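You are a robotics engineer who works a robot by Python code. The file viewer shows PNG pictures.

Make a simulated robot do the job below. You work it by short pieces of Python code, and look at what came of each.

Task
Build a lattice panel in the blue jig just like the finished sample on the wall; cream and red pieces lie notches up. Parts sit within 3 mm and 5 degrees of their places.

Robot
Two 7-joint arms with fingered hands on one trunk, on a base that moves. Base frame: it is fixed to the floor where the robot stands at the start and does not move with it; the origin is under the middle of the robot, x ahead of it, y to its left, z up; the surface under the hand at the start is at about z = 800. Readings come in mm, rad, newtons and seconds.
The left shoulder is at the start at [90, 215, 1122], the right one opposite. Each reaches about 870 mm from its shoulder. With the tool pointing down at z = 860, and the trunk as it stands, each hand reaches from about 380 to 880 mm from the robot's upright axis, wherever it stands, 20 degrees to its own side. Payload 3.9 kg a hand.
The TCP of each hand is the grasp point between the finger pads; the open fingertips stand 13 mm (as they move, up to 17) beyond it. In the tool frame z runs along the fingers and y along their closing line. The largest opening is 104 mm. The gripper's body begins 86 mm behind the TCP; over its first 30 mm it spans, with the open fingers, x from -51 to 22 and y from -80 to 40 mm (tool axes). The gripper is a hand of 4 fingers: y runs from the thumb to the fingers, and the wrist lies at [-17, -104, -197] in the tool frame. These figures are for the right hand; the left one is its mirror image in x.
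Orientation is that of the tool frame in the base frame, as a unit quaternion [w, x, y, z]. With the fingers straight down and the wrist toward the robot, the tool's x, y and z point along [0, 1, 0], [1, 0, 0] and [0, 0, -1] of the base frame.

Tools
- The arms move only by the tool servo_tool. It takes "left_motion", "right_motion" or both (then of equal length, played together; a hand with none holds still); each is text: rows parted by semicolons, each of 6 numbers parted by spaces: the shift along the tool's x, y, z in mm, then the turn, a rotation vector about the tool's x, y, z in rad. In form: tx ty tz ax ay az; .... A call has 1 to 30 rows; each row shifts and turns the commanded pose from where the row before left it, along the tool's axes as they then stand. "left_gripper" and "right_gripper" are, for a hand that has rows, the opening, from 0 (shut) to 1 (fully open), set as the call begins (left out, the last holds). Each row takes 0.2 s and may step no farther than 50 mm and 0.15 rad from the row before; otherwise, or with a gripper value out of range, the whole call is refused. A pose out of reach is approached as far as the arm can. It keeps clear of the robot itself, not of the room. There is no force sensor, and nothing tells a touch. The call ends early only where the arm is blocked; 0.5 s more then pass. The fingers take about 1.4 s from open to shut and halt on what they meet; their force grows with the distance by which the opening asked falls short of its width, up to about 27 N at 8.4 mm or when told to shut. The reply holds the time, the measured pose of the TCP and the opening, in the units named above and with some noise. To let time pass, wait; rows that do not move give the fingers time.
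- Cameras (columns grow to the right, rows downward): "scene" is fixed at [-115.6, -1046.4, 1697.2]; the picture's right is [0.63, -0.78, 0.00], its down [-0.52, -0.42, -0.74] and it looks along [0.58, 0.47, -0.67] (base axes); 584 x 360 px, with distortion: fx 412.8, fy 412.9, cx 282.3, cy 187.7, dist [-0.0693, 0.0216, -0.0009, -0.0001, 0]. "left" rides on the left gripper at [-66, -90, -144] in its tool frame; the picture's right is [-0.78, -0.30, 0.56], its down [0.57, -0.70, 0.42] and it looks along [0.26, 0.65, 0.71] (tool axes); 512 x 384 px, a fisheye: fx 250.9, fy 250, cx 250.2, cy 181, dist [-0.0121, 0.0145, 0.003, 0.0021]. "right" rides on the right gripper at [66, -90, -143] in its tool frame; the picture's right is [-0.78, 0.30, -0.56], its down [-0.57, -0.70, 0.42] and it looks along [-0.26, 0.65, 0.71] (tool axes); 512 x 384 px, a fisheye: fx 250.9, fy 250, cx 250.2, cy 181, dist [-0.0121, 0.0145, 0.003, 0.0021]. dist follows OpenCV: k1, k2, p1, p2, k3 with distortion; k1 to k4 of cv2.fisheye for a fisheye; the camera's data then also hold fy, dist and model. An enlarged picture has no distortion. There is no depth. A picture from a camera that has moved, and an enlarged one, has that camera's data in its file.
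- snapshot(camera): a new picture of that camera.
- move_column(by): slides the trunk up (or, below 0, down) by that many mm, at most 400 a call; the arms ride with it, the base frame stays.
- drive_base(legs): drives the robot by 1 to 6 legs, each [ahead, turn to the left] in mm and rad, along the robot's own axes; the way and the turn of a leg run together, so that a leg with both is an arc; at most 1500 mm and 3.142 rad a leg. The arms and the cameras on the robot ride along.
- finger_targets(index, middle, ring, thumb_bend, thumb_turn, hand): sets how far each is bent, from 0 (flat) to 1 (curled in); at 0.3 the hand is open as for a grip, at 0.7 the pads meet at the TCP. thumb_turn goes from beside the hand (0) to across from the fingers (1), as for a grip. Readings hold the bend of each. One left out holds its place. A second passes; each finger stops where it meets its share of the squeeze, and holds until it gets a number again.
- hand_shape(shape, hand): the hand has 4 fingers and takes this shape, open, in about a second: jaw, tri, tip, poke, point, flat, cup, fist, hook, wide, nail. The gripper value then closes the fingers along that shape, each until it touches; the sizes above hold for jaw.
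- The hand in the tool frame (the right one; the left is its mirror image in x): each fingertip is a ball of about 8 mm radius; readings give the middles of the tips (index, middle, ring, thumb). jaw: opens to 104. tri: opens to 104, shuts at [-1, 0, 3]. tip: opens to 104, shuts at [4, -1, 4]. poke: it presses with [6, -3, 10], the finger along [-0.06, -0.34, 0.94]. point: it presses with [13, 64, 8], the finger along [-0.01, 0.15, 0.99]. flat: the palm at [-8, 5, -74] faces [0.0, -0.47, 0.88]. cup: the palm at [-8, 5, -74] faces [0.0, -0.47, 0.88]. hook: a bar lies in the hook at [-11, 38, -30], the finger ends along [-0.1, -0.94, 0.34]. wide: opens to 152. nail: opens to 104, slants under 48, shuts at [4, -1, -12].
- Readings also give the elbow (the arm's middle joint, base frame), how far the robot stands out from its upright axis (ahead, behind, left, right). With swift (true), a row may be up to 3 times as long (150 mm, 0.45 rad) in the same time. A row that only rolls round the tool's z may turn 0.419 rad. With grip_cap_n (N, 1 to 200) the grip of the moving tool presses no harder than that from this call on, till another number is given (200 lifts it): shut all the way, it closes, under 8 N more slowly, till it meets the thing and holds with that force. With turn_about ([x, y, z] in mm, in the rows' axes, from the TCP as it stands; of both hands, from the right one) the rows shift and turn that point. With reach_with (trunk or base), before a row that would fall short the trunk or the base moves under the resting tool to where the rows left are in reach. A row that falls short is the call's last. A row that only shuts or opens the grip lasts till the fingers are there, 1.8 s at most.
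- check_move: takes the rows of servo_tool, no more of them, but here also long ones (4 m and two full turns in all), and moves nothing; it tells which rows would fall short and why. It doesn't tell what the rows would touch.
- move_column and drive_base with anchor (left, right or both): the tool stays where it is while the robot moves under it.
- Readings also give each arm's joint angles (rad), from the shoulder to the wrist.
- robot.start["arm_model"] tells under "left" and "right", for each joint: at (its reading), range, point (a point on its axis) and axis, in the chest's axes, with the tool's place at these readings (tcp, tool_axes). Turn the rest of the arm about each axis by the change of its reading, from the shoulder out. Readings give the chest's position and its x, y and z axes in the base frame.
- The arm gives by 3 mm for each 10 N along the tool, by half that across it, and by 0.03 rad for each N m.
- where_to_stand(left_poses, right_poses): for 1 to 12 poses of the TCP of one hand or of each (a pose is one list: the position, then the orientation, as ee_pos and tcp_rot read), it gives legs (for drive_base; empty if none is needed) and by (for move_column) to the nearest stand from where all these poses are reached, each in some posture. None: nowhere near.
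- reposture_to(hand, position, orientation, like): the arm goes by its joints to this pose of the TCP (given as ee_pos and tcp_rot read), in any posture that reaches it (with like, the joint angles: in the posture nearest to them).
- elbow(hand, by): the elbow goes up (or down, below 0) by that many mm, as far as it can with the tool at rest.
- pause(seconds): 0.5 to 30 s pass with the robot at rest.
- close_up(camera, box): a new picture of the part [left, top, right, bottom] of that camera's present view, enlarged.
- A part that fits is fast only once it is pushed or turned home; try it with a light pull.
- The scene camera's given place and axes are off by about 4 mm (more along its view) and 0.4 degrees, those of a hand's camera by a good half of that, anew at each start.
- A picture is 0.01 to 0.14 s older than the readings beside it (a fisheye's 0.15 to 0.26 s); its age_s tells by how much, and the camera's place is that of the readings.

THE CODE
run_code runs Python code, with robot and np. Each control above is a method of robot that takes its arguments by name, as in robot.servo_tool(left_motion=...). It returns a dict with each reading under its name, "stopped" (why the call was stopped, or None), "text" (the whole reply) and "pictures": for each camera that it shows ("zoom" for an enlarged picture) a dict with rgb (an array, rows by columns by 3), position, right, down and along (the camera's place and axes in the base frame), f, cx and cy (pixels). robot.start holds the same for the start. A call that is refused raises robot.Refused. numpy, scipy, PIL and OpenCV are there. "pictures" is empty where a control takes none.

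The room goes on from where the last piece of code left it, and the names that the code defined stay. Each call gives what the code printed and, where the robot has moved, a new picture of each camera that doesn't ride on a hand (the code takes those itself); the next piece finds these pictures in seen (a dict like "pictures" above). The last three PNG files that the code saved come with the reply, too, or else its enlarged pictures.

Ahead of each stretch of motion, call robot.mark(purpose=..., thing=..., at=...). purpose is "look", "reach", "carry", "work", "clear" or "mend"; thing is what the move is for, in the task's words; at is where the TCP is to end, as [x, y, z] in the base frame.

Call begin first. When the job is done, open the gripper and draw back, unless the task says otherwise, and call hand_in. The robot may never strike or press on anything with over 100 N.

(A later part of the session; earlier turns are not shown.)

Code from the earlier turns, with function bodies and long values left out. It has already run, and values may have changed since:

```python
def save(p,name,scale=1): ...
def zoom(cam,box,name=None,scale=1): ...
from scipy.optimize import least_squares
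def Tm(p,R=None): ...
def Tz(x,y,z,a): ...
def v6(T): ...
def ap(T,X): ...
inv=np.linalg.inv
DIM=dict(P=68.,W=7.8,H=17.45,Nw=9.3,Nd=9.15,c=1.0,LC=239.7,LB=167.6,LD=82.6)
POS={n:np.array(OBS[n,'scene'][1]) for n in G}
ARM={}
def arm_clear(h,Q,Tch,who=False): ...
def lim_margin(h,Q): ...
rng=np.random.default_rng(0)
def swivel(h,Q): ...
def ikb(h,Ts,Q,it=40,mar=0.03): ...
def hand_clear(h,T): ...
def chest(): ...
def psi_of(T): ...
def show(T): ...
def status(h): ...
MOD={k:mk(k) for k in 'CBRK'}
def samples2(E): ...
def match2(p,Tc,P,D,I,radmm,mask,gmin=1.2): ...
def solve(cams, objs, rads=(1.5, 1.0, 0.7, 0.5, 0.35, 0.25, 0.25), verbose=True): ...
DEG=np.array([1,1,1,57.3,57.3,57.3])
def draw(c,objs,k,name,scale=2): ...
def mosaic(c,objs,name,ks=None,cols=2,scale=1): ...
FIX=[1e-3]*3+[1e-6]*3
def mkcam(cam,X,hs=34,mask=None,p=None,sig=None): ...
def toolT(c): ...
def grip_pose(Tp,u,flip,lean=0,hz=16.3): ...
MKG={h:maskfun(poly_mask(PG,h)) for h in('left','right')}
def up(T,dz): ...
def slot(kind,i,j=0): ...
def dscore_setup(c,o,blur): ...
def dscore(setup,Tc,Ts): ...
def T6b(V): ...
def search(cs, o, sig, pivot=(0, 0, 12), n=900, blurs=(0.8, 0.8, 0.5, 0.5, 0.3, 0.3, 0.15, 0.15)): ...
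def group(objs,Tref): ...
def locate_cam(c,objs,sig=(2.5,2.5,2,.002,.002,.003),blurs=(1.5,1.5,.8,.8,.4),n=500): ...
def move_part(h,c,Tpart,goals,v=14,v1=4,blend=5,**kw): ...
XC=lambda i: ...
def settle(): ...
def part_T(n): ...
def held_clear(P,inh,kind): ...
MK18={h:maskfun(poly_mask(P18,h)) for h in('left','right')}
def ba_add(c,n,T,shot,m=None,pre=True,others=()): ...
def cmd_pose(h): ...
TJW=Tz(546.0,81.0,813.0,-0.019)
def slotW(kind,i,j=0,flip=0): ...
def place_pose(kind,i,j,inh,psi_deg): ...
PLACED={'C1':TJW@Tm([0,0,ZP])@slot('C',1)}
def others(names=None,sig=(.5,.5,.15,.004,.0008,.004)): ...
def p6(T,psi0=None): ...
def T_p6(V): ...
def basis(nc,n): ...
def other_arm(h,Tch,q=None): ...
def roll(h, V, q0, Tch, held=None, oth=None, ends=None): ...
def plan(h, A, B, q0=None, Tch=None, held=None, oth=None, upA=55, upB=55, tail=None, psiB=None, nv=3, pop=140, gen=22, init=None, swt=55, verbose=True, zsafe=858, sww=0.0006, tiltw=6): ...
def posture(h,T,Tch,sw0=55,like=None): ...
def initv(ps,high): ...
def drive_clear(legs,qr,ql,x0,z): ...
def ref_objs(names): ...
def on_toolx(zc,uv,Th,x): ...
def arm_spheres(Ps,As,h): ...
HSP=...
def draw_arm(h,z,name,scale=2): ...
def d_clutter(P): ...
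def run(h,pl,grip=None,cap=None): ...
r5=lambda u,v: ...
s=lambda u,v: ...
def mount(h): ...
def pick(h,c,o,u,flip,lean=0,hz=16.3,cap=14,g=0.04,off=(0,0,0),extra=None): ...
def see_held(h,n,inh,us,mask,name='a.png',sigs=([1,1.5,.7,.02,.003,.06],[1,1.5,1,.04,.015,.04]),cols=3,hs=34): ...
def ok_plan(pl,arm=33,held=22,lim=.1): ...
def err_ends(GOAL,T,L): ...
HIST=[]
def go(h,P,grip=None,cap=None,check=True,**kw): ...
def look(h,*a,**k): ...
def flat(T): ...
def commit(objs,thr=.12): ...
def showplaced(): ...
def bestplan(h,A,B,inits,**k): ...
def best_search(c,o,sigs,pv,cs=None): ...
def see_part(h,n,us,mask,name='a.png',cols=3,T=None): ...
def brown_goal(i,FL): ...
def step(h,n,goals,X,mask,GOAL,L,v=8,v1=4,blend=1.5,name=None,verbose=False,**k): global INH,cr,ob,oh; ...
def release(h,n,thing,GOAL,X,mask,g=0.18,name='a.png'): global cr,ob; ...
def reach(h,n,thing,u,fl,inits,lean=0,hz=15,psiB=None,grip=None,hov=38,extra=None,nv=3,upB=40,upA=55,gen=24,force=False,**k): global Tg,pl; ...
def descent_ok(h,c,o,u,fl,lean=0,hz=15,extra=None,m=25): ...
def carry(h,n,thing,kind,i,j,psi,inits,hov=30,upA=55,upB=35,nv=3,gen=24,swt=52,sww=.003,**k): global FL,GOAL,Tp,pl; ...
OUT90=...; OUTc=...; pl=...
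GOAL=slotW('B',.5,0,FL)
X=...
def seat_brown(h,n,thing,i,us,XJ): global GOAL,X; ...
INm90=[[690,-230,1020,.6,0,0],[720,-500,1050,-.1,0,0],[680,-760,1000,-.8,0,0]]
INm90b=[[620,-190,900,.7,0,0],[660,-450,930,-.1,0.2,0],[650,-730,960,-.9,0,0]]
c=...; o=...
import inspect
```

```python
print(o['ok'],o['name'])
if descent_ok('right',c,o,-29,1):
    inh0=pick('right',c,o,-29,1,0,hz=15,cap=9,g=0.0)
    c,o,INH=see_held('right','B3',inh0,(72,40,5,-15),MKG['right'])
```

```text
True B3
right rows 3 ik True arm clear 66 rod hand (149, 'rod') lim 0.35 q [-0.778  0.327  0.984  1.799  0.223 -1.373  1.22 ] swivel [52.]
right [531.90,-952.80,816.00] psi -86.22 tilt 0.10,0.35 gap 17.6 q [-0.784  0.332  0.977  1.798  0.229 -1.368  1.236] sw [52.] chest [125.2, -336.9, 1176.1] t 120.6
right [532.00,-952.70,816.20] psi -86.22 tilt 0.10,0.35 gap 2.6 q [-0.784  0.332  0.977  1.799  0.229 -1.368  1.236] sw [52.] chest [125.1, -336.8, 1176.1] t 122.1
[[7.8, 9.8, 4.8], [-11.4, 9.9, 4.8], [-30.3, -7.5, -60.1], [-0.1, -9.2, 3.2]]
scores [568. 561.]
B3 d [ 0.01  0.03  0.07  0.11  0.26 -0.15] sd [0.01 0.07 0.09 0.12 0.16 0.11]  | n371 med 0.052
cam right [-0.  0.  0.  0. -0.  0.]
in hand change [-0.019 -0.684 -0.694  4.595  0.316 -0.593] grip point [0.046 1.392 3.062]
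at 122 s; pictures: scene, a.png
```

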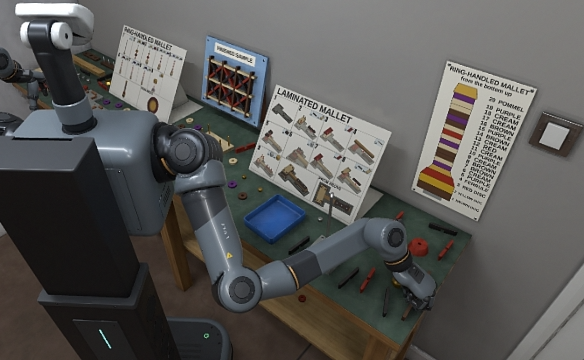

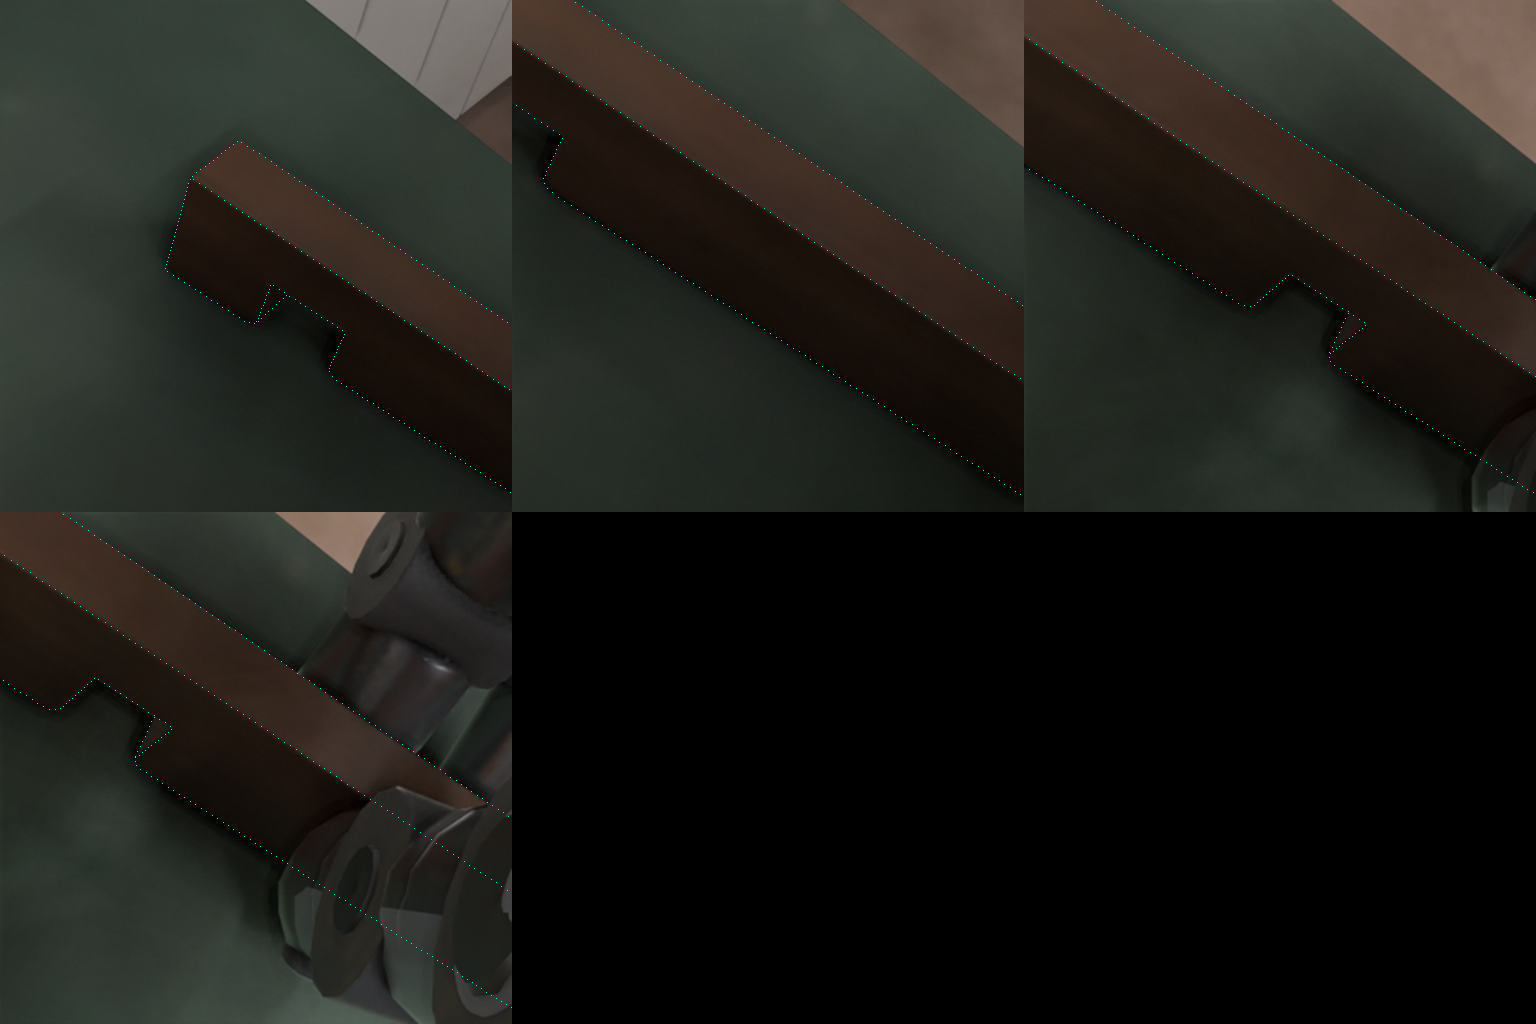

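```python
OUTm90=[[670,-760,1009,-0.6,.16,.04],[714,-455,1041,.38,.28,0],[679,-179,1009,1.33,.16,.05]]
print(INm90,INm90b,OUT90,OUTc)
inits=[OUTm90,[[600,-800,990,-0.9,.1,.04],[660,-500,1020,.2,.2,0],[620,-200,1000,1.2,.1,.05]]]
ok=carry('right','B3','third brown bar','B',-1.5,0,89,inits)
if ok:
    sgn=1
    us=[72,40,5,-15]
    Xh=list(ap(up(GOAL,30),[[u,0,9] for u in us]))
    XJ=[[-68,-102,10],[68,-102,10],[0,-102,10],[0,-34,10],[-68,-34,10]]
    cr,ob=look('right',Xh+list(ap(TJW,XJ)),'B3',INH,others(),mask=MKG['right'],Texp=pl['P'][-1]);oh=ob[-1]
    print(v6(inv(GOAL)@oh['T'])*DEG)
```

```text
[[690, -230, 1020, 0.6, 0, 0], [720, -500, 1050, -0.1, 0, 0], [680, -760, 1000, -0.8, 0, 0]] [[620, -190, 900, 0.7, 0, 0], [660, -450, 930, -0.1, 0.2, 0], [650, -730, 960, -0.9, 0, 0]] [[610, -700, 945, 1.6, 0, 0], [620, -400, 970, 1.8, 0.05, 0.05], [570, -150, 960, 1.7, 0.05, 0]] [[620, -720, 945, 2.1, 0, 0], [610, -420, 960, 2.3, 0.05, 0.05], [570, -150, 960, 1.9, 0.05, 0]]
[573.10,-23.17,829.24] psi 89.49 tilt -4.60,0.29
[np.float64(17.1), np.float64(17.1)]
cost 17.1 rows 30 arm 44 hand 40 clut 21 self 95 held 34 lim 0.25(j4) err 0.029 sw 63 zmax 1025 tilt 14 [ 0.636  0.782 -0.959  1.928  0.812 -0.879  0.233] [[645.7, -761.3, 999.23, -0.45, 0.17, 0.1], [710.4, -467.21, 1043.97, 0.38, 0.3, 0.04], [661.78, -237.08, 967.42, 1.1, 0.16, 0.1]]
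right [572.30,-22.00,859.60] psi 89.30 tilt -4.70,0.37 gap 1.3 q [ 0.609  0.749 -0.859  1.967  0.829 -0.984  0.201] sw [58.] chest [126.0, -336.3, 1179.2] t 128.6
predicted q [ 0.668  0.808 -0.928  1.979  0.853 -0.932  0.252] sw [64.]
[[8.6, 9.0, 4.3], [-10.6, 8.7, 4.7], [-29.9, -3.8, -65.4], [-0.1, -9.2, 3.2]]
scores [1133. 1133.]
J d [-0.  0. -0.  0.  0.  0.] sd [0. 0. 0. 0. 0. 0.]  | n1093 med 0.047
C1 d [-0.21  0.18 -0.03  0.04 -0.01  0.08] sd [0.1  0.33 0.15 0.2  0.04 0.16]  | n32 med 0.080
C2 d [ 0.25  0.1   0.12 -0.03 -0.   -0.  ] sd [0.08 0.03 0.09 0.08 0.04 0.02]  | n558 med 0.036
C3 d [ 0.14 -0.02 -0.1   0.38 -0.06 -0.01] sd [0.08 0.03 0.09 0.08 0.04 0.01]  | n572 med 0.047
B1 d [ 0.01 -0.4   0.06 -0.27  0.   -0.06] sd [0.02 0.08 0.08 0.12 0.04 0.05]  | n290 med 0.030
B2 d [ 0.16 -0.39  0.   -0.16  0.01 -0.04] sd [0.03 0.14 0.11 0.17 0.04 0.07]  | n69 med 0.015
B3 d [ 0.09  0.3   0.36  0.16  0.33 -0.16] sd [0.02 0.06 0.09 0.08 0.13 0.08]  | n616 med 0.020
cam right [-0.09 -0.34 -0.19 -0.1   0.01 -0.06]
in hand change [-0.469  0.978 -0.771 -2.445  1.445  1.094]
tool vs expected [-0.164  0.163 -1.408  0.095  0.066  0.158]
[-0.62   0.878 30.683 -2.348  1.37   0.942]
at 129 s; pictures: scene, a.png
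```

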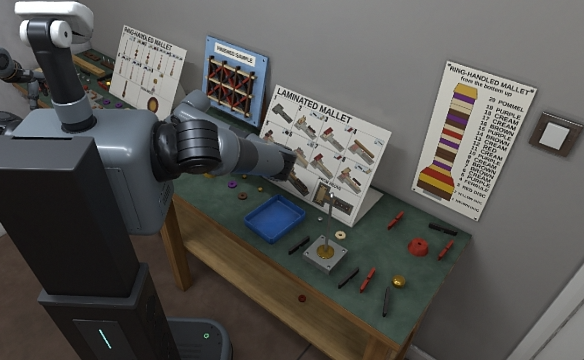

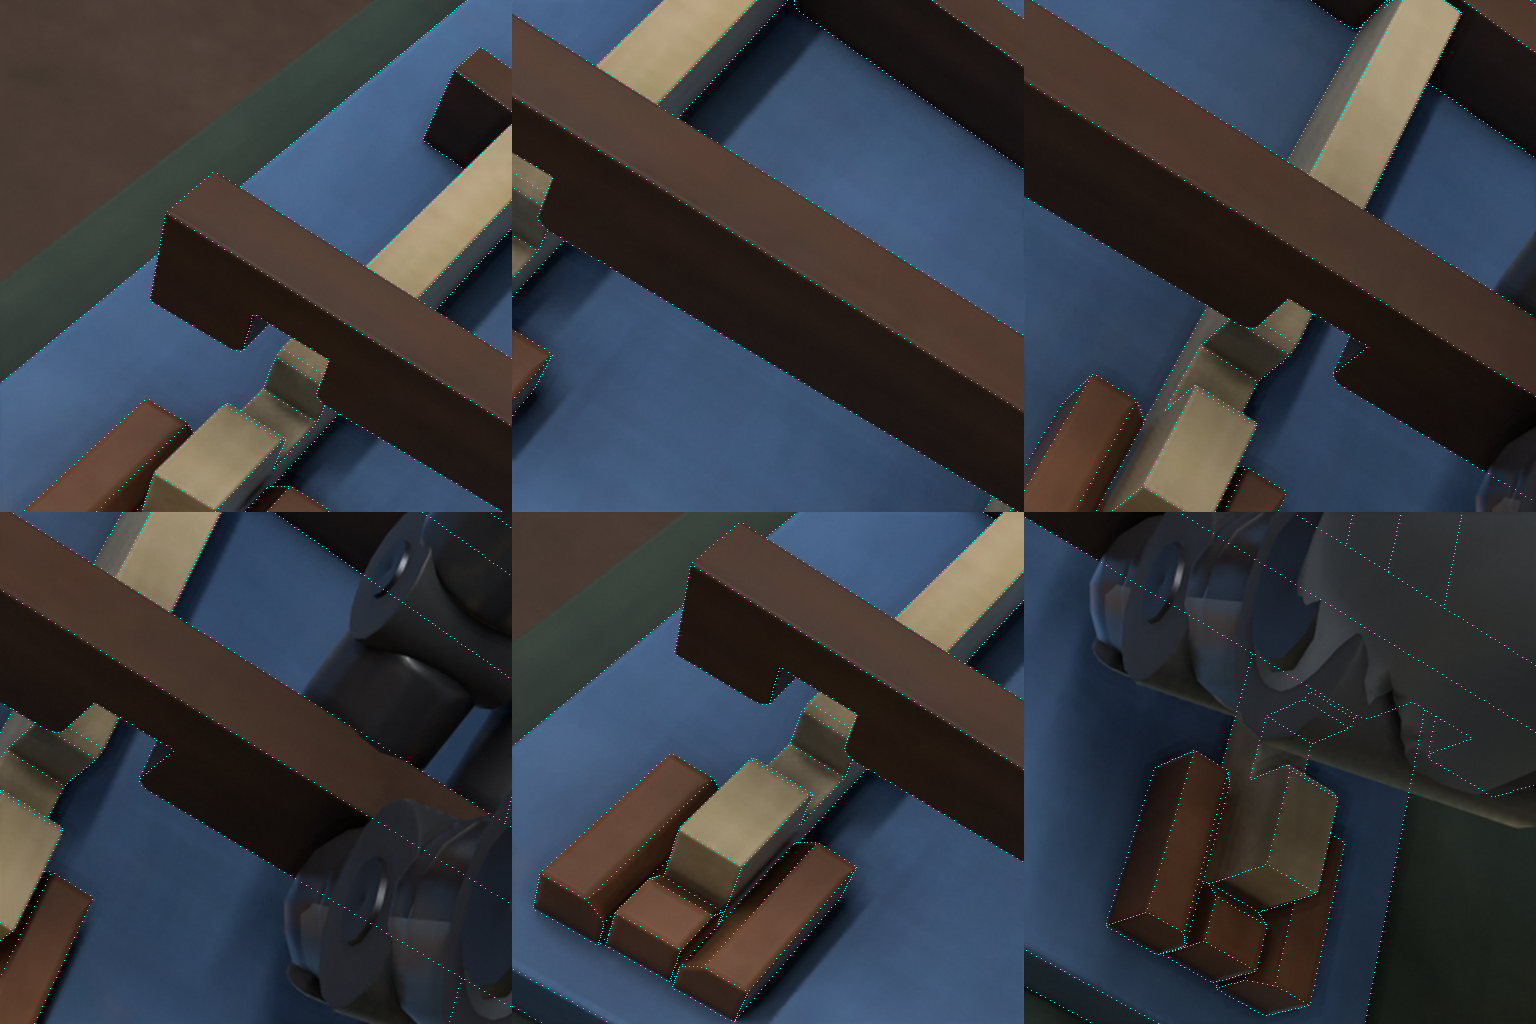

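```python
r=seat_brown('right','B3','third brown bar',-1.5,(72,40,5),[[-68,-112,8],[0,-112,8],[68,-112,8],[-34,-34,10]]);print(r)
```

```text
notches [[-67.76, -102.46], [0.12, -102.61], [68.48, -102.35]]
right [573.10,-21.90,842.20] psi 88.70 tilt -2.62,1.63 gap 1.3 q [ 0.614  0.724 -0.881  1.918  0.836 -0.988  0.197] sw [58.] chest [125.9, -336.1, 1179.2] t 130.3
scores [944. 944.]
in hand change [ 0.04  -0.105 -0.147  0.003  0.032  0.013]
tool vs expected [-0.152 -0.196  0.303 -0.217 -0.083 -0.398]
part vs slot [-0.125  0.214 11.489 -0.226  0.132  0.4  ] ends [[-0.12, -0.26, 11.65], [-0.13, 0.69, 11.33]]
right [573.60,-22.00,830.80] psi 88.24 tilt -2.15,1.98 gap 1.3 q [ 0.606  0.71  -0.892  1.892  0.824 -0.976  0.199] sw [58.] chest [126.0, -336.1, 1179.2] t 131.6
scores [742. 736.]
in hand change [-1.466  3.459  5.16   0.637  0.883 -0.606]
tool vs expected [0.223 0.517 0.301 0.066 0.202 0.119]
part vs slot [-1.197  2.889  5.788  0.706  0.676 -0.713] ends [[-1.19, 3.73, 6.6], [-1.21, 2.05, 4.98]]
False
at 132 s; pictures: scene, 735_zoom.png, 736_zoom.png, 737_zoom.png
```

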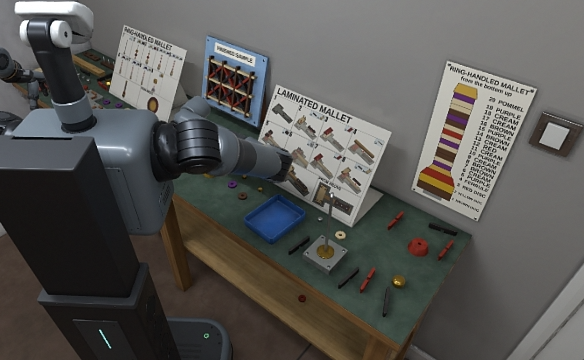

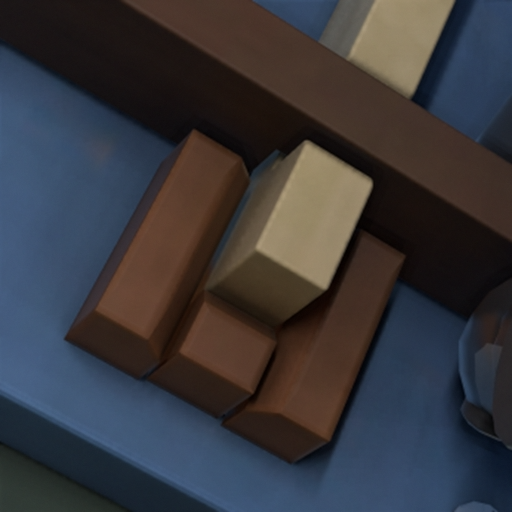

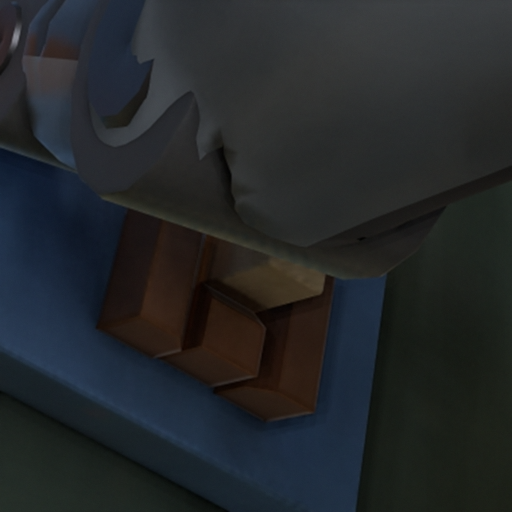

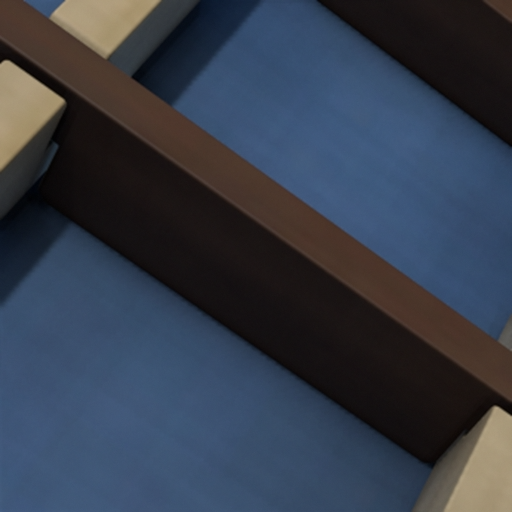

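```python
oh['T']=toolT(cr)@INH;print(v6(inv(GOAL)@oh['T'])*DEG)
solve([cr],ob,rads=(.5,.4,.3,.25,.25));print(v6(inv(GOAL)@oh['T'])*DEG);mosaic(cr,ob,'a.png',cols=3)
```

```text
[ 0.281 -0.567  0.63   0.068 -0.207 -0.109]
J d [ 0. -0.  0.  0.  0.  0.] sd [0. 0. 0. 0. 0. 0.]  | n1261 med 0.041
C1 d [ 0.  0.  0.  0.  0. -0.] sd [0.5  0.5  0.15 0.23 0.05 0.23] 
C2 d [-0.01 -0.19  0.07  0.09  0.    0.13] sd [0.09 0.04 0.11 0.11 0.04 0.03]  | n245 med 0.043
C3 d [ 0.04  0.04 -0.09  0.34 -0.01 -0.01] sd [0.09 0.03 0.09 0.09 0.04 0.02]  | n328 med 0.038
B1 d [-0.03  0.28 -0.28 -0.3  -0.02 -0.  ] sd [0.03 0.1  0.09 0.14 0.04 0.07]  | n118 med 0.044
B2 d [ 0.   -0.28 -0.03 -0.03 -0.    0.02] sd [0.5  0.24 0.14 0.2  0.05 0.19]  | n17 med 0.021
B3 d [ 2.06 -3.67 -5.26 -0.42  0.09 -0.07] sd [0.02 0.11 0.17 0.12 0.21 0.13]  | n338 med 0.018
cam right [-0.14 -0.3  -0.03 -0.08  0.02 -0.04]
[ 0.299 -0.341  1.031  0.094 -0.051 -0.312]
at 132 s; pictures: a.png
```

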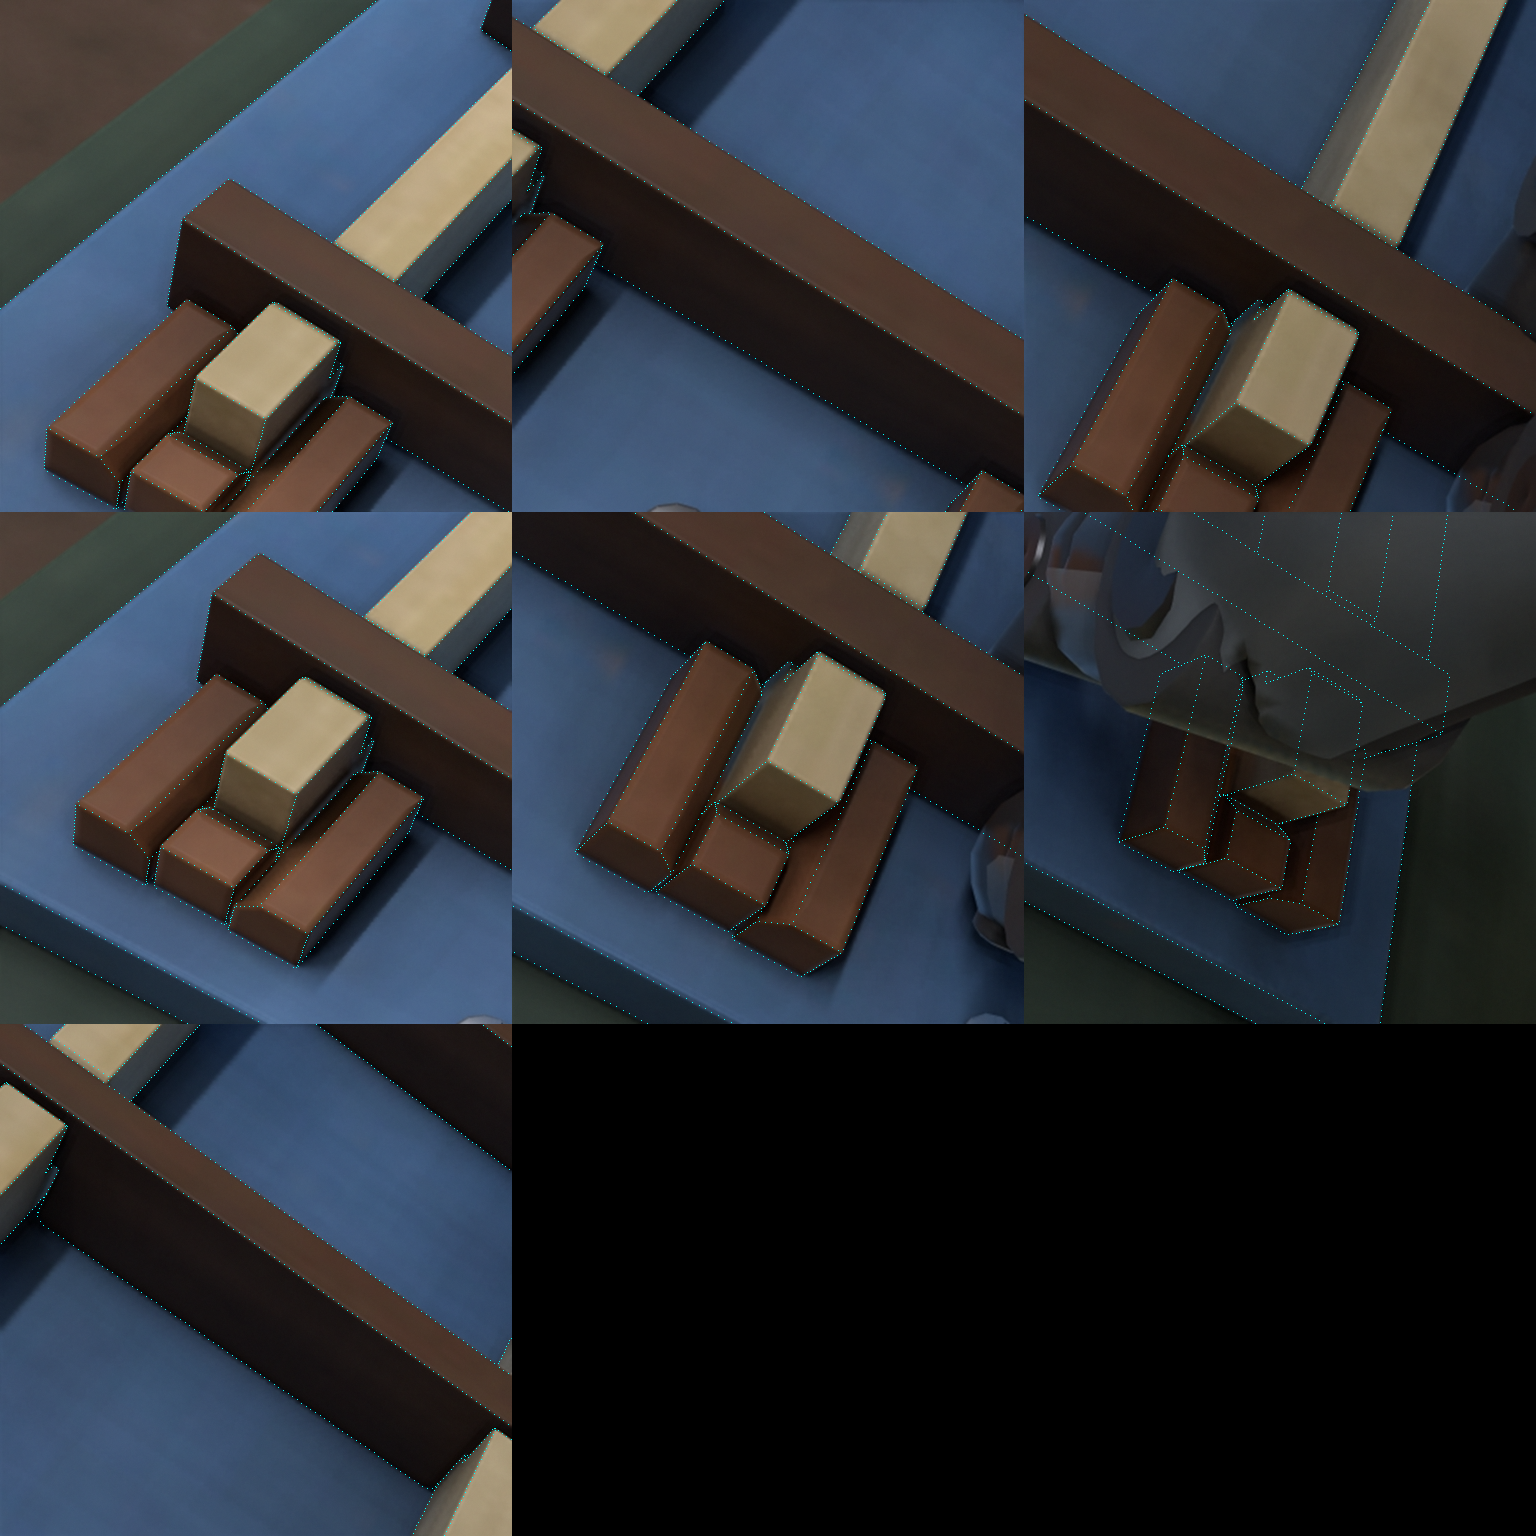

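```python
release('right','B3','third brown bar',GOAL,X,MK18['right'])
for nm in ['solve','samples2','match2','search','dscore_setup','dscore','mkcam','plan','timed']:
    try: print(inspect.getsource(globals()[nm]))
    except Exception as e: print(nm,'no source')
```

```text
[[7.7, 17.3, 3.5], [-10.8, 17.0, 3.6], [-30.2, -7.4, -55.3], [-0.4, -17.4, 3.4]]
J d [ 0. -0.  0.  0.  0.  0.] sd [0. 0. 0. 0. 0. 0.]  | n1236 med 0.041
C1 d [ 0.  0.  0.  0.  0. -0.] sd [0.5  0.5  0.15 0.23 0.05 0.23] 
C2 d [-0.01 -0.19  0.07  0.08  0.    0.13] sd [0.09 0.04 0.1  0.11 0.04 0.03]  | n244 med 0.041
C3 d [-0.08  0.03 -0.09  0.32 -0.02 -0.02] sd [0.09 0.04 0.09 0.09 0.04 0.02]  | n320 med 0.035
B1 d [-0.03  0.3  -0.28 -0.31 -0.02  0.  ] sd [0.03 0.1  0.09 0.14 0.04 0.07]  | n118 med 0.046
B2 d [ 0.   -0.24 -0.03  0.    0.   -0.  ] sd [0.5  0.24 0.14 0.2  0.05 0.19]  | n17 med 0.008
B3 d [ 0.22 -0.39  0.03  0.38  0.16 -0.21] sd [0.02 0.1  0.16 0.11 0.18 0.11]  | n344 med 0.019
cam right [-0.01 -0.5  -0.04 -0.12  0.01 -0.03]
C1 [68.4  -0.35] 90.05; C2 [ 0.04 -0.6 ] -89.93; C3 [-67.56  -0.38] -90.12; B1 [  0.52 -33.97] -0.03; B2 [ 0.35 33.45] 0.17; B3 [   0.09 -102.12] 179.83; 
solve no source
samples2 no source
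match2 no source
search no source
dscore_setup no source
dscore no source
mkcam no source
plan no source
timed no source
at 134 s; pictures: scene, a.png
```

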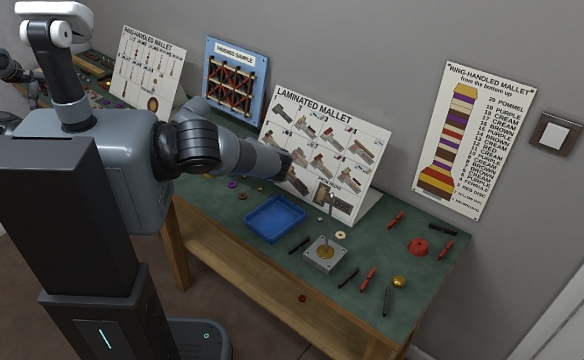

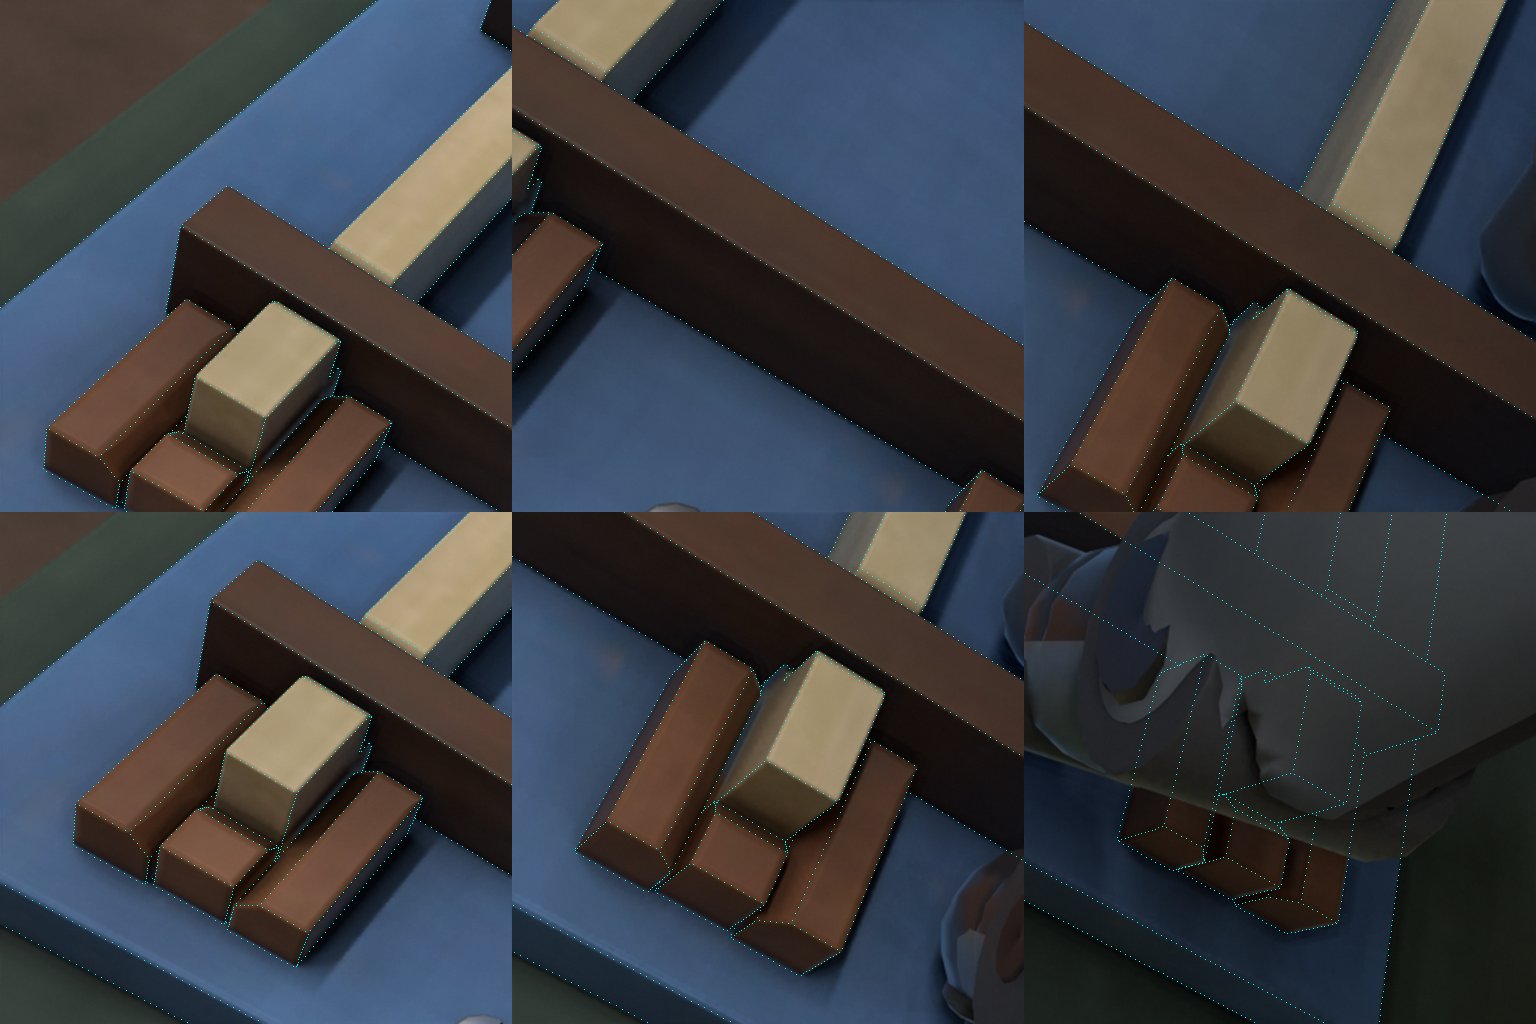

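```python
print(DIM);print({k:(v if k not in('m','T','T0') else '') for k,v in ob[-1].items()})
print(len(MOD['R']),[np.shape(a) if not isinstance(a,list) else len(a) for a in MOD['R']]);V=np.unique(MOD['R'][0].reshape(-1,3).round(2),axis=0);print(V[V[:,0]>0])
print(np.unique(MOD['K'][0].reshape(-1,3).round(2),axis=0)[-12:])
print(POS);print(cr.keys(),cr['views'][0].keys() if isinstance(cr['views'][0],dict) else len(cr['views'][0]))
print(HSP)
z=zoom('scene',[370,195,470,295],'a.png',2)
```

```text
{'P': 68.0, 'W': 7.8, 'H': 17.42, 'Nw': 9.22, 'Nd': 9.2, 'c': 0.95, 'LC': 239.7, 'LB': 167.6, 'LD': 82.6}
{'name': 'B3', 'm': '', 'T': '', 'sig': [0.8, 0.8, 0.8, 0.04, 0.01, 0.012], 'T0': '', 'sd': array([0.022, 0.096, 0.159, 0.002, 0.003, 0.002]), 'cov': array([[ 0.   , -0.001, -0.001,  0.   , -0.   ,  0.   ],
       [-0.001,  0.009,  0.015,  0.   ,  0.   , -0.   ],
       [-0.001,  0.015,  0.025, -0.   ,  0.   , -0.   ],
       [ 0.   ,  0.   , -0.   ,  0.   , -0.   ,  0.   ],
       [-0.   ,  0.   ,  0.   , -0.   ,  0.   , -0.   ],
       [ 0.   , -0.   , -0.   ,  0.   , -0.   ,  0.   ]])}
2 [(36, 2, 3), 3]
[[ 4.61 -3.9   8.22]
 [ 4.61 -3.9  16.47]
 [ 4.61  3.9   8.22]
 [ 4.61  3.9  16.47]
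 [ 5.56 -3.9  17.42]
 [ 5.56  3.9  17.42]
 [37.4  -3.9   0.  ]
 [37.4  -3.9  17.42]
 [37.4   3.9   0.  ]
 [37.4   3.9  17.42]
 [41.3   0.    0.  ]
 [41.3   0.   17.42]]
[[ 4.61 -3.9   0.95]
 [ 4.61 -3.9   9.2 ]
 [ 4.61  3.9   0.95]
 [ 4.61  3.9   9.2 ]
 [ 5.56 -3.9   0.  ]
 [ 5.56  3.9   0.  ]
 [37.4  -3.9   0.  ]
 [37.4  -3.9  17.42]
 [37.4   3.9   0.  ]
 [37.4   3.9  17.42]
 [41.3   0.    0.  ]
 [41.3   0.   17.42]]
{'C1': array([ 465.995, -233.687,    1.541]), 'C2': array([ 709.056, -243.957,   -0.02 ]), 'C3': array([ 720.152, -815.666,   -0.026]), 'B1': array([ 513.847, -217.706,    1.547]), 'B2': array([ 697.979, -742.329,    0.041]), 'B3': array([ 559.75 , -947.283,    0.068]), 'B4': array([464.632, 439.561,   1.562]), 'R1': array([ 748.334, -186.748,   -0.362]), 'R2': array([511.805, 258.041,  -0.411]), 'R3': array([689.765, 643.242,   1.475]), 'R4': array([ 761.888, -783.663,   -0.069]), 'R5': array([ 747.715, -948.731,   -0.076]), 'R6': array([ 521.164, -826.925,    0.093]), 'K1': array([ 504.628, -615.502,   -0.149]), 'K2': array([ 497.579, -784.097,   -0.137]), 'K3': array([ 494.333, -896.715,    0.384]), 'K4': array([ 818.85 , -910.296,    1.794]), 'K5': array([715.441, 840.955,   1.551]), 'K6': array([742.084, 709.015,  -0.067]), 'J': array([546.528,  81.378,  -0.02 ])}
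dict_keys(['name', 'p', 'views', 'T', 'sig', 'mask', 'T0', 'sd', 'cov']) dict_keys(['position', 'right', 'down', 'along', 'f', 'cx', 'cy', 'age_s', 'rgb', '_f'])
[[   8.   12.    2.    9.]
 [ -10.   12.    2.    9.]
 [   8.   26.  -12.   12.]
 [ -12.   26.  -12.   12.]
 [ -33.   20.  -38.   14.]
 [   8.   30.  -48.   15.]
 [ -15.   30.  -48.   15.]
 [ -36.   26.  -62.   16.]
 [   0.  -15.    2.   10.]
 [   0.  -25.  -22.   13.]
 [   0.  -42.  -56.   19.]
 [   2.   15.  -88.   24.]
 [ -30.   15.  -88.   24.]
 [   2.  -22. -100.   26.]
 [ -30.  -22. -100.   26.]
 [   0.  -58. -105.   26.]
 [ -28.  -58. -108.   26.]
 [ -17.  -62. -140.   42.]
 [  66.  -90. -143.   22.]
 [  35.  -90. -155.   20.]]
at 134 s; pictures: a.png
```

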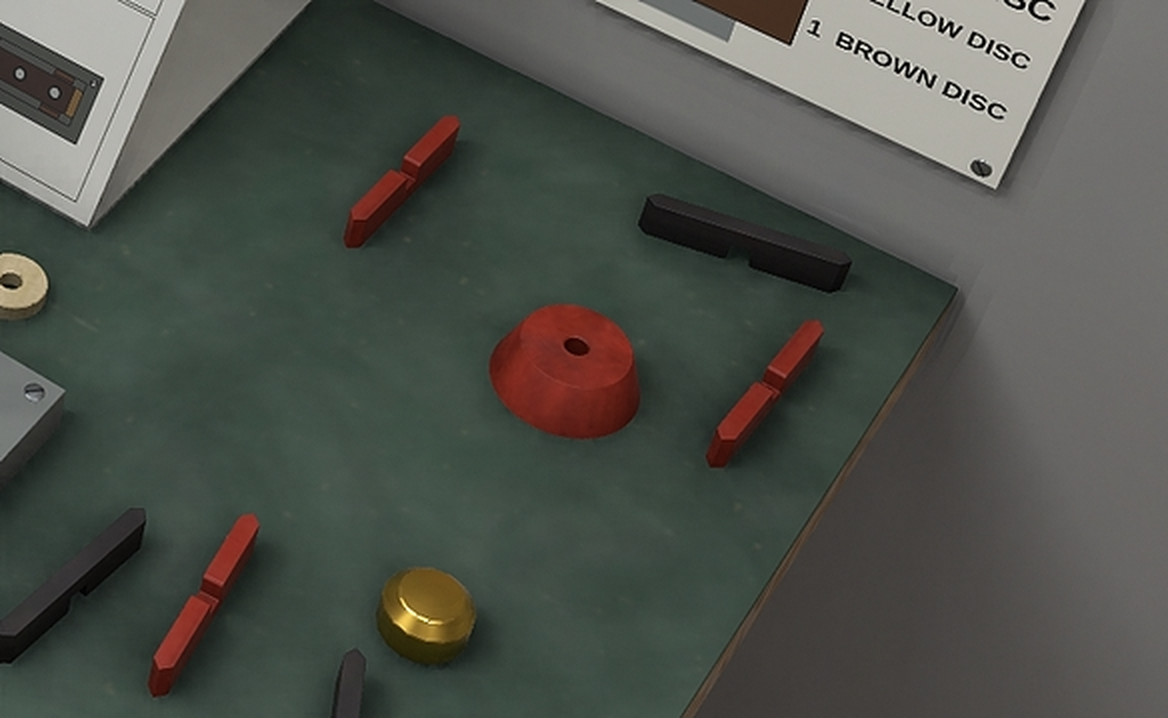

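```python
import io,contextlib,re,copy
def qsolve(cs,objs,rads):
    s=io.StringIO()
    with contextlib.redirect_stdout(s):solve(cs,objs,rads=rads)
    t=s.getvalue()
    for o_ in objs:
        m=re.search(r'^'+o_['name']+r' d .*\| n(\d+) med ([\d.]+)',t,re.M);o_['n'],o_['med']=(int(m[1]),float(m[2])) if m else(0,9)
    return t
def look2(h,X,held,inh,oth,mask,Texp=None,srch=False,name='a.png',hs=34,verbose=False,ks=None,hsig=(1,1,1,.05,.05,.05)):
    c=mkcam(h,X,hs=hs,mask=mask);oj=dict(name='J',m=MOD['J'],T=TJW.copy(),sig=FIX);objs=[oj]+[dict(o) for o in oth];c['sig']=[2,2,2,.002,.002,.003]
    locate_cam(c,objs,sig=(1.5,1.5,1.5,.0015,.0015,.002),blurs=(1.2,.8,.8,.4,.4))
    if held:
        oh=dict(name=held,m=MOD[held[0]],T=toolT(c)@inh,sig=list(hsig))
        if srch:
            oh['sig']=[3,3,3,.1,.1,.1];best_search(c,oh,([.4,.6,.6,.025,.03,.02],[1,1.5,1.2,.06,.06,.05],[.4,.6,.6,.025,.03,.02]),(ap(inv(inh),[4,0,3.8])[0],0,12))
        objs.append(oh)
    t=qsolve([c],objs,(.7,.55,.45,.35,.25,.25))
    print(t if verbose else ' '.join('%s n%d %.3f;'%(o['name'],o['n'],o['med']) for o in objs if o['n']))
    if name:mosaic(c,objs,name,cols=3,ks=ks if ks is not None else range(min(6,len(c['views']))))
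    if held:print('in hand change',v6(inv(inh)@inv(toolT(c))@oh['T'])*DEG,'sd',oh['sd']*DEG)
    if Texp is not None:print('tool vs expected',v6(inv(Texp)@toolT(c))*DEG)
    HIST.append(dict(k='look',h=h,T=toolT(c)));return c,objs
DV=np.array([[41.3,0,0],[-41.3,0,0],[37.4,3.9,0],[37.4,-3.9,0],[-37.4,3.9,0],[-37.4,-3.9,0.]])
def walls(i,j,src=None):
    src=PLACED if src is None else src;cen=ap(TJW,[68*i,68*j,0]);W=[]
    for n,T in src.items():
        if n[0] in 'CB':
            v=ap(inv(T),cen)[1]
            if abs(abs(v)-34)<5:W.append((n,T,np.sign(v)))
    return W
def gaps(T,W): return np.array([(s*ap(inv(Tw)@T,DV)[:,1]-3.9).min() for n,Tw,s in W])
def cell_goal(kind,i,j,FL,src=None):
    W=walls(i,j,src);T0=slotW(kind,i,j,FL);assert len(W)==4
    x=least_squares(lambda x:np.r_[np.concatenate([np.sort(s*ap(inv(Tw)@T0@Tz(x[0],x[1],0,x[2]),DV)[:,1]-3.9)[:2].mean()[None] for n,Tw,s in W]),x[2]*300],[0,0,0.]).x
    T=T0@Tz(x[0],x[1],0,x[2]);print('cell goal shift',x.round(2),dict(zip([w[0] for w in W],gaps(T,W).round(2))));return T
for i in(-.5,.5):
    for j in(-1,0):cell_goal('R',i,j,0)
PX=Tm([-4,0,0])
A=up(cmd_pose('right'),55);Tch=chest()
for lean in(0,10,20):
    Tg=grip_pose(part_T('R4'),11,0,-lean,15)@PX;Tg2=grip_pose(part_T('R4'),11,0,lean,15)@PX;print(lean,show(Tg),show(Tg2),Tg[:3,2].round(2),Tg2[:3,2].round(2))
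    for T in(Tg,Tg2):
        for sw in(35,45,55,65):
            q=posture('right',T,Tch,sw)
            if q is not None:print('   ',sw,np.degrees(swivel('right',q[None])).round(),arm_clear('right',q[None],Tch,True),hand_clear('right',T),lim_margin('right',q[None]).round(2),q.round(2))
```

```text
cell goal shift [ 0.19  0.17 -0.  ] {'C2': np.float64(0.8), 'C3': np.float64(0.79), 'B1': np.float64(0.97), 'B3': np.float64(0.97)}
cell goal shift [-0.04 -0.32 -0.  ] {'C2': np.float64(0.7), 'C3': np.float64(0.7), 'B1': np.float64(0.58), 'B2': np.float64(0.57)}
cell goal shift [0.29 0.1  0.  ] {'C1': np.float64(1.09), 'C2': np.float64(1.08), 'B1': np.float64(1.06), 'B3': np.float64(1.05)}
cell goal shift [ 0.03 -0.28 -0.  ] {'C1': np.float64(1.04), 'C2': np.float64(1.04), 'B1': np.float64(0.7), 'B2': np.float64(0.69)}
0 [776.85,-784.69,816.84] psi 86.06 tilt 0.00,0.00 [776.85,-784.69,816.84] psi 86.06 tilt 0.00,0.00 [ 0.  0. -1.] [ 0.  0. -1.]
10 [777.45,-784.73,816.09] psi 86.06 tilt 0.00,10.00 [776.13,-784.64,817.48] psi 86.06 tilt -0.00,-10.00 [-0.17  0.01 -0.98] [ 0.17 -0.01 -0.98]
    35 [35.] (array([-34.79]), ['rod']) (40, 'wall') [0.27] [-0.1   1.01  0.88  0.84  1.33 -1.73 -1.92]
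    45 [44.] (array([-24.784]), ['rod']) (40, 'wall') [0.32] [-0.16  1.05  0.81  0.85  1.44 -1.69 -1.91]
    55 [55.] (array([-13.201]), ['rod']) (40, 'wall') [0.38] [-0.22  1.09  0.72  0.85  1.58 -1.63 -1.9 ]
    65 [68.] (array([-0.469]), ['rod']) (40, 'wall') [0.44] [-0.27  1.15  0.61  0.84  1.73 -1.57 -1.91]
20 [777.91,-784.77,815.25] psi 86.06 tilt 0.00,20.00 [775.32,-784.59,817.98] psi 86.06 tilt -0.00,-20.00 [-0.34  0.02 -0.94] [ 0.34 -0.02 -0.94]
    35 [34.] (array([-5.157]), ['rod']) (50, 'wall') [0.35] [-0.21  0.86  1.01  1.09  1.34 -1.66 -1.95]
    45 [44.] (array([7.692]), ['rod']) (50, 'wall') [0.41] [-0.29  0.91  0.93  1.09  1.47 -1.59 -1.94]
    55 [55.] (array([20.692]), ['rod']) (50, 'wall') [0.5] [-0.38  0.97  0.84  1.09  1.61 -1.51 -1.94]
    65 [65.] (array([30.186]), ['rod']) (50, 'wall') [0.57] [-0.44  1.03  0.77  1.08  1.74 -1.44 -1.95]
at 134 s; pictures: scene
```

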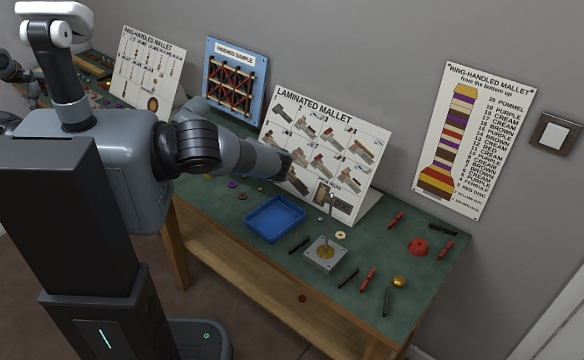

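```python
def evalT(h,T,Tch,n=120,swr=(30,80)):
    L=ARM[h]['lim'];Ts=np.repeat((inv(Tch)@T)[None],n,0);Q0=rng.uniform(L[:,0],L[:,1],(n,7));Q0[:,0]=rng.uniform(-1,1.5,n);Q0[:,1]=rng.uniform(0,1.5,n);Q0[:,2]=rng.uniform(-1.2,1.2,n);Q0[:,3]=1.4;Q0[:,4]=rng.uniform(-.5,1.8,n);Q0[:,5]=-1.2;Q0[:,6]=rng.uniform(-2,2,n)
    Q,ok=ikb(h,Ts,Q0,30);w=np.degrees(swivel(h,Q));ok=ok&(w>swr[0])&(w<swr[1])&(Q[:,5]<0)&(Q[:,3]>.45)
    if not ok.any():return None
    Q=Q[ok];w=w[ok];cl,who=arm_clear(h,Q,Tch,True);lm=lim_margin(h,Q);sc=np.minimum(cl/45,lm/.25)-np.abs(w-55)*.002;k=np.argmax(np.minimum(sc,1-np.abs(w-55)*.002))
    return 'cl%4d %-6s lim%.2f sw%d'%(cl[k],who[k][:6],lm[k],w[k])
def Tchz(dz):T=chest().copy();T[2,3]+=dz;return T
def gT(n,fl,lean,hz=15,roll=0):
    u=(11 if n[0]=='R' else 15)*(1 if fl==0 else -1);return grip_pose(part_T(n),u,fl,lean,hz)@PX
for n,opts in dict(R4=[(0,20),(0,30),(1,10),(1,20),(1,30)],R1=[(0,10),(0,20),(0,30)],R5=[(1,0),(1,10),(0,20)],R6=[(0,0),(1,0)],K1=[(0,0),(1,0)],K2=[(0,0),(1,0)],K3=[(0,0),(1,0)],K4=[(0,0),(1,0)]).items():
    for fl,lean in opts:
        T=gT(n,fl,lean);print(n,fl,lean,'psi%4d'%np.degrees(psi_of(T)),hand_clear('right',T),[evalT('right',T,Tchz(dz)) for dz in(0,50,100)])
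```

```text
R4 0 20 psi  86 (50, 'wall') ['cl  40 rod    lim0.63 sw77', 'cl  37 rod    lim0.68 sw78', 'cl  37 rod    lim0.60 sw79']
R4 0 30 psi  86 (53, 'rsign') ['cl  46 rod    lim0.63 sw56', 'cl  46 rod    lim0.68 sw66', 'cl  46 rod    lim0.69 sw73']
R4 1 10 psi -93 (-14, 'rsign') ['cl  -4 rsign  lim0.37 sw33', 'cl  -4 rsign  lim0.48 sw37', 'cl  -4 rsign  lim0.60 sw42']
R4 1 20 psi -93 (-10, 'rsign') ['cl   8 rod    lim0.53 sw30', 'cl  10 rod    lim0.65 sw31', 'cl  11 rsign  lim0.77 sw34']
R4 1 30 psi -93 (-10, 'rsign') ['cl   7 rod    lim0.71 sw34', 'cl  16 rod    lim0.68 sw30', 'cl  16 rod    lim0.68 sw31']
R1 0 10 psi  69 (-19, 'sample') ['cl  -9 rsign  lim0.66 sw54', 'cl  -9 rsign  lim0.77 sw54', 'cl  -9 rsign  lim0.89 sw54']
R1 0 20 psi  69 (-14, 'sample') ['cl  12 rsign  lim0.62 sw55', 'cl  12 rsign  lim0.73 sw53', 'cl  12 rsign  lim0.86 sw54']
R1 0 30 psi  69 (-5, 'sample') ['cl  32 rsign  lim0.60 sw53', 'cl  32 rsign  lim0.73 sw54', 'cl  32 rsign  lim0.87 sw55']
R5 1 0 psi -94 (29, 'wall') ['cl  38 rod    lim0.57 sw77', 'cl  32 rod    lim0.67 sw79', 'cl  28 rod    lim0.81 sw78']
R5 1 10 psi -94 (55, 'wall') ['cl  45 rod    lim0.47 sw75', 'cl  40 rod    lim0.54 sw79', 'cl  32 rod    lim0.65 sw79']
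R5 0 20 psi  85 (61, 'wall') [None, None, None]
R6 0 0 psi  95 (89, 'rod') ['cl  67 bench  lim0.22 sw77', 'cl  67 bench  lim0.26 sw73', 'cl  67 bench  lim0.26 sw66']
R6 1 0 psi -84 (24, 'rod') ['cl   5 rod    lim0.06 sw68', 'cl   5 rod    lim0.15 sw64', 'cl   5 rod    lim0.23 sw62']
K1 0 0 psi  81 (-38, 'rod') ['cl -40 rod    lim0.23 sw57', 'cl -40 rod    lim0.31 sw55', 'cl -40 rod    lim0.36 sw55']
K1 1 0 psi -98 (36, 'rod') [None, 'cl  67 bench  lim0.10 sw33', 'cl  67 bench  lim0.24 sw30']
K2 0 0 psi  82 (49, 'rod') ['cl  67 bench  lim0.25 sw65', 'cl  67 bench  lim0.25 sw59', 'cl  67 bench  lim0.27 sw54']
K2 1 0 psi -97 (-15, 'rod') ['cl  -3 rod    lim0.17 sw55', 'cl  -3 rod    lim0.17 sw58', 'cl  -3 rod    lim0.26 sw53']
K3 0 0 psi 111 (144, 'rod') ['cl  67 bench  lim0.07 sw79', 'cl  67 bench  lim0.14 sw79', 'cl  67 bench  lim0.21 sw79']
K3 1 0 psi -68 (83, 'rod') ['cl  67 bench  lim0.27 sw53', 'cl  67 bench  lim0.28 sw55', 'cl  67 bench  lim0.32 sw55']
K4 0 0 psi-167 (-84, 'wall') [None, None, None]
K4 1 0 psi  12 (-18, 'wall') [None, None, None]
at 134 s; pictures: none, as the robot has not moved
```

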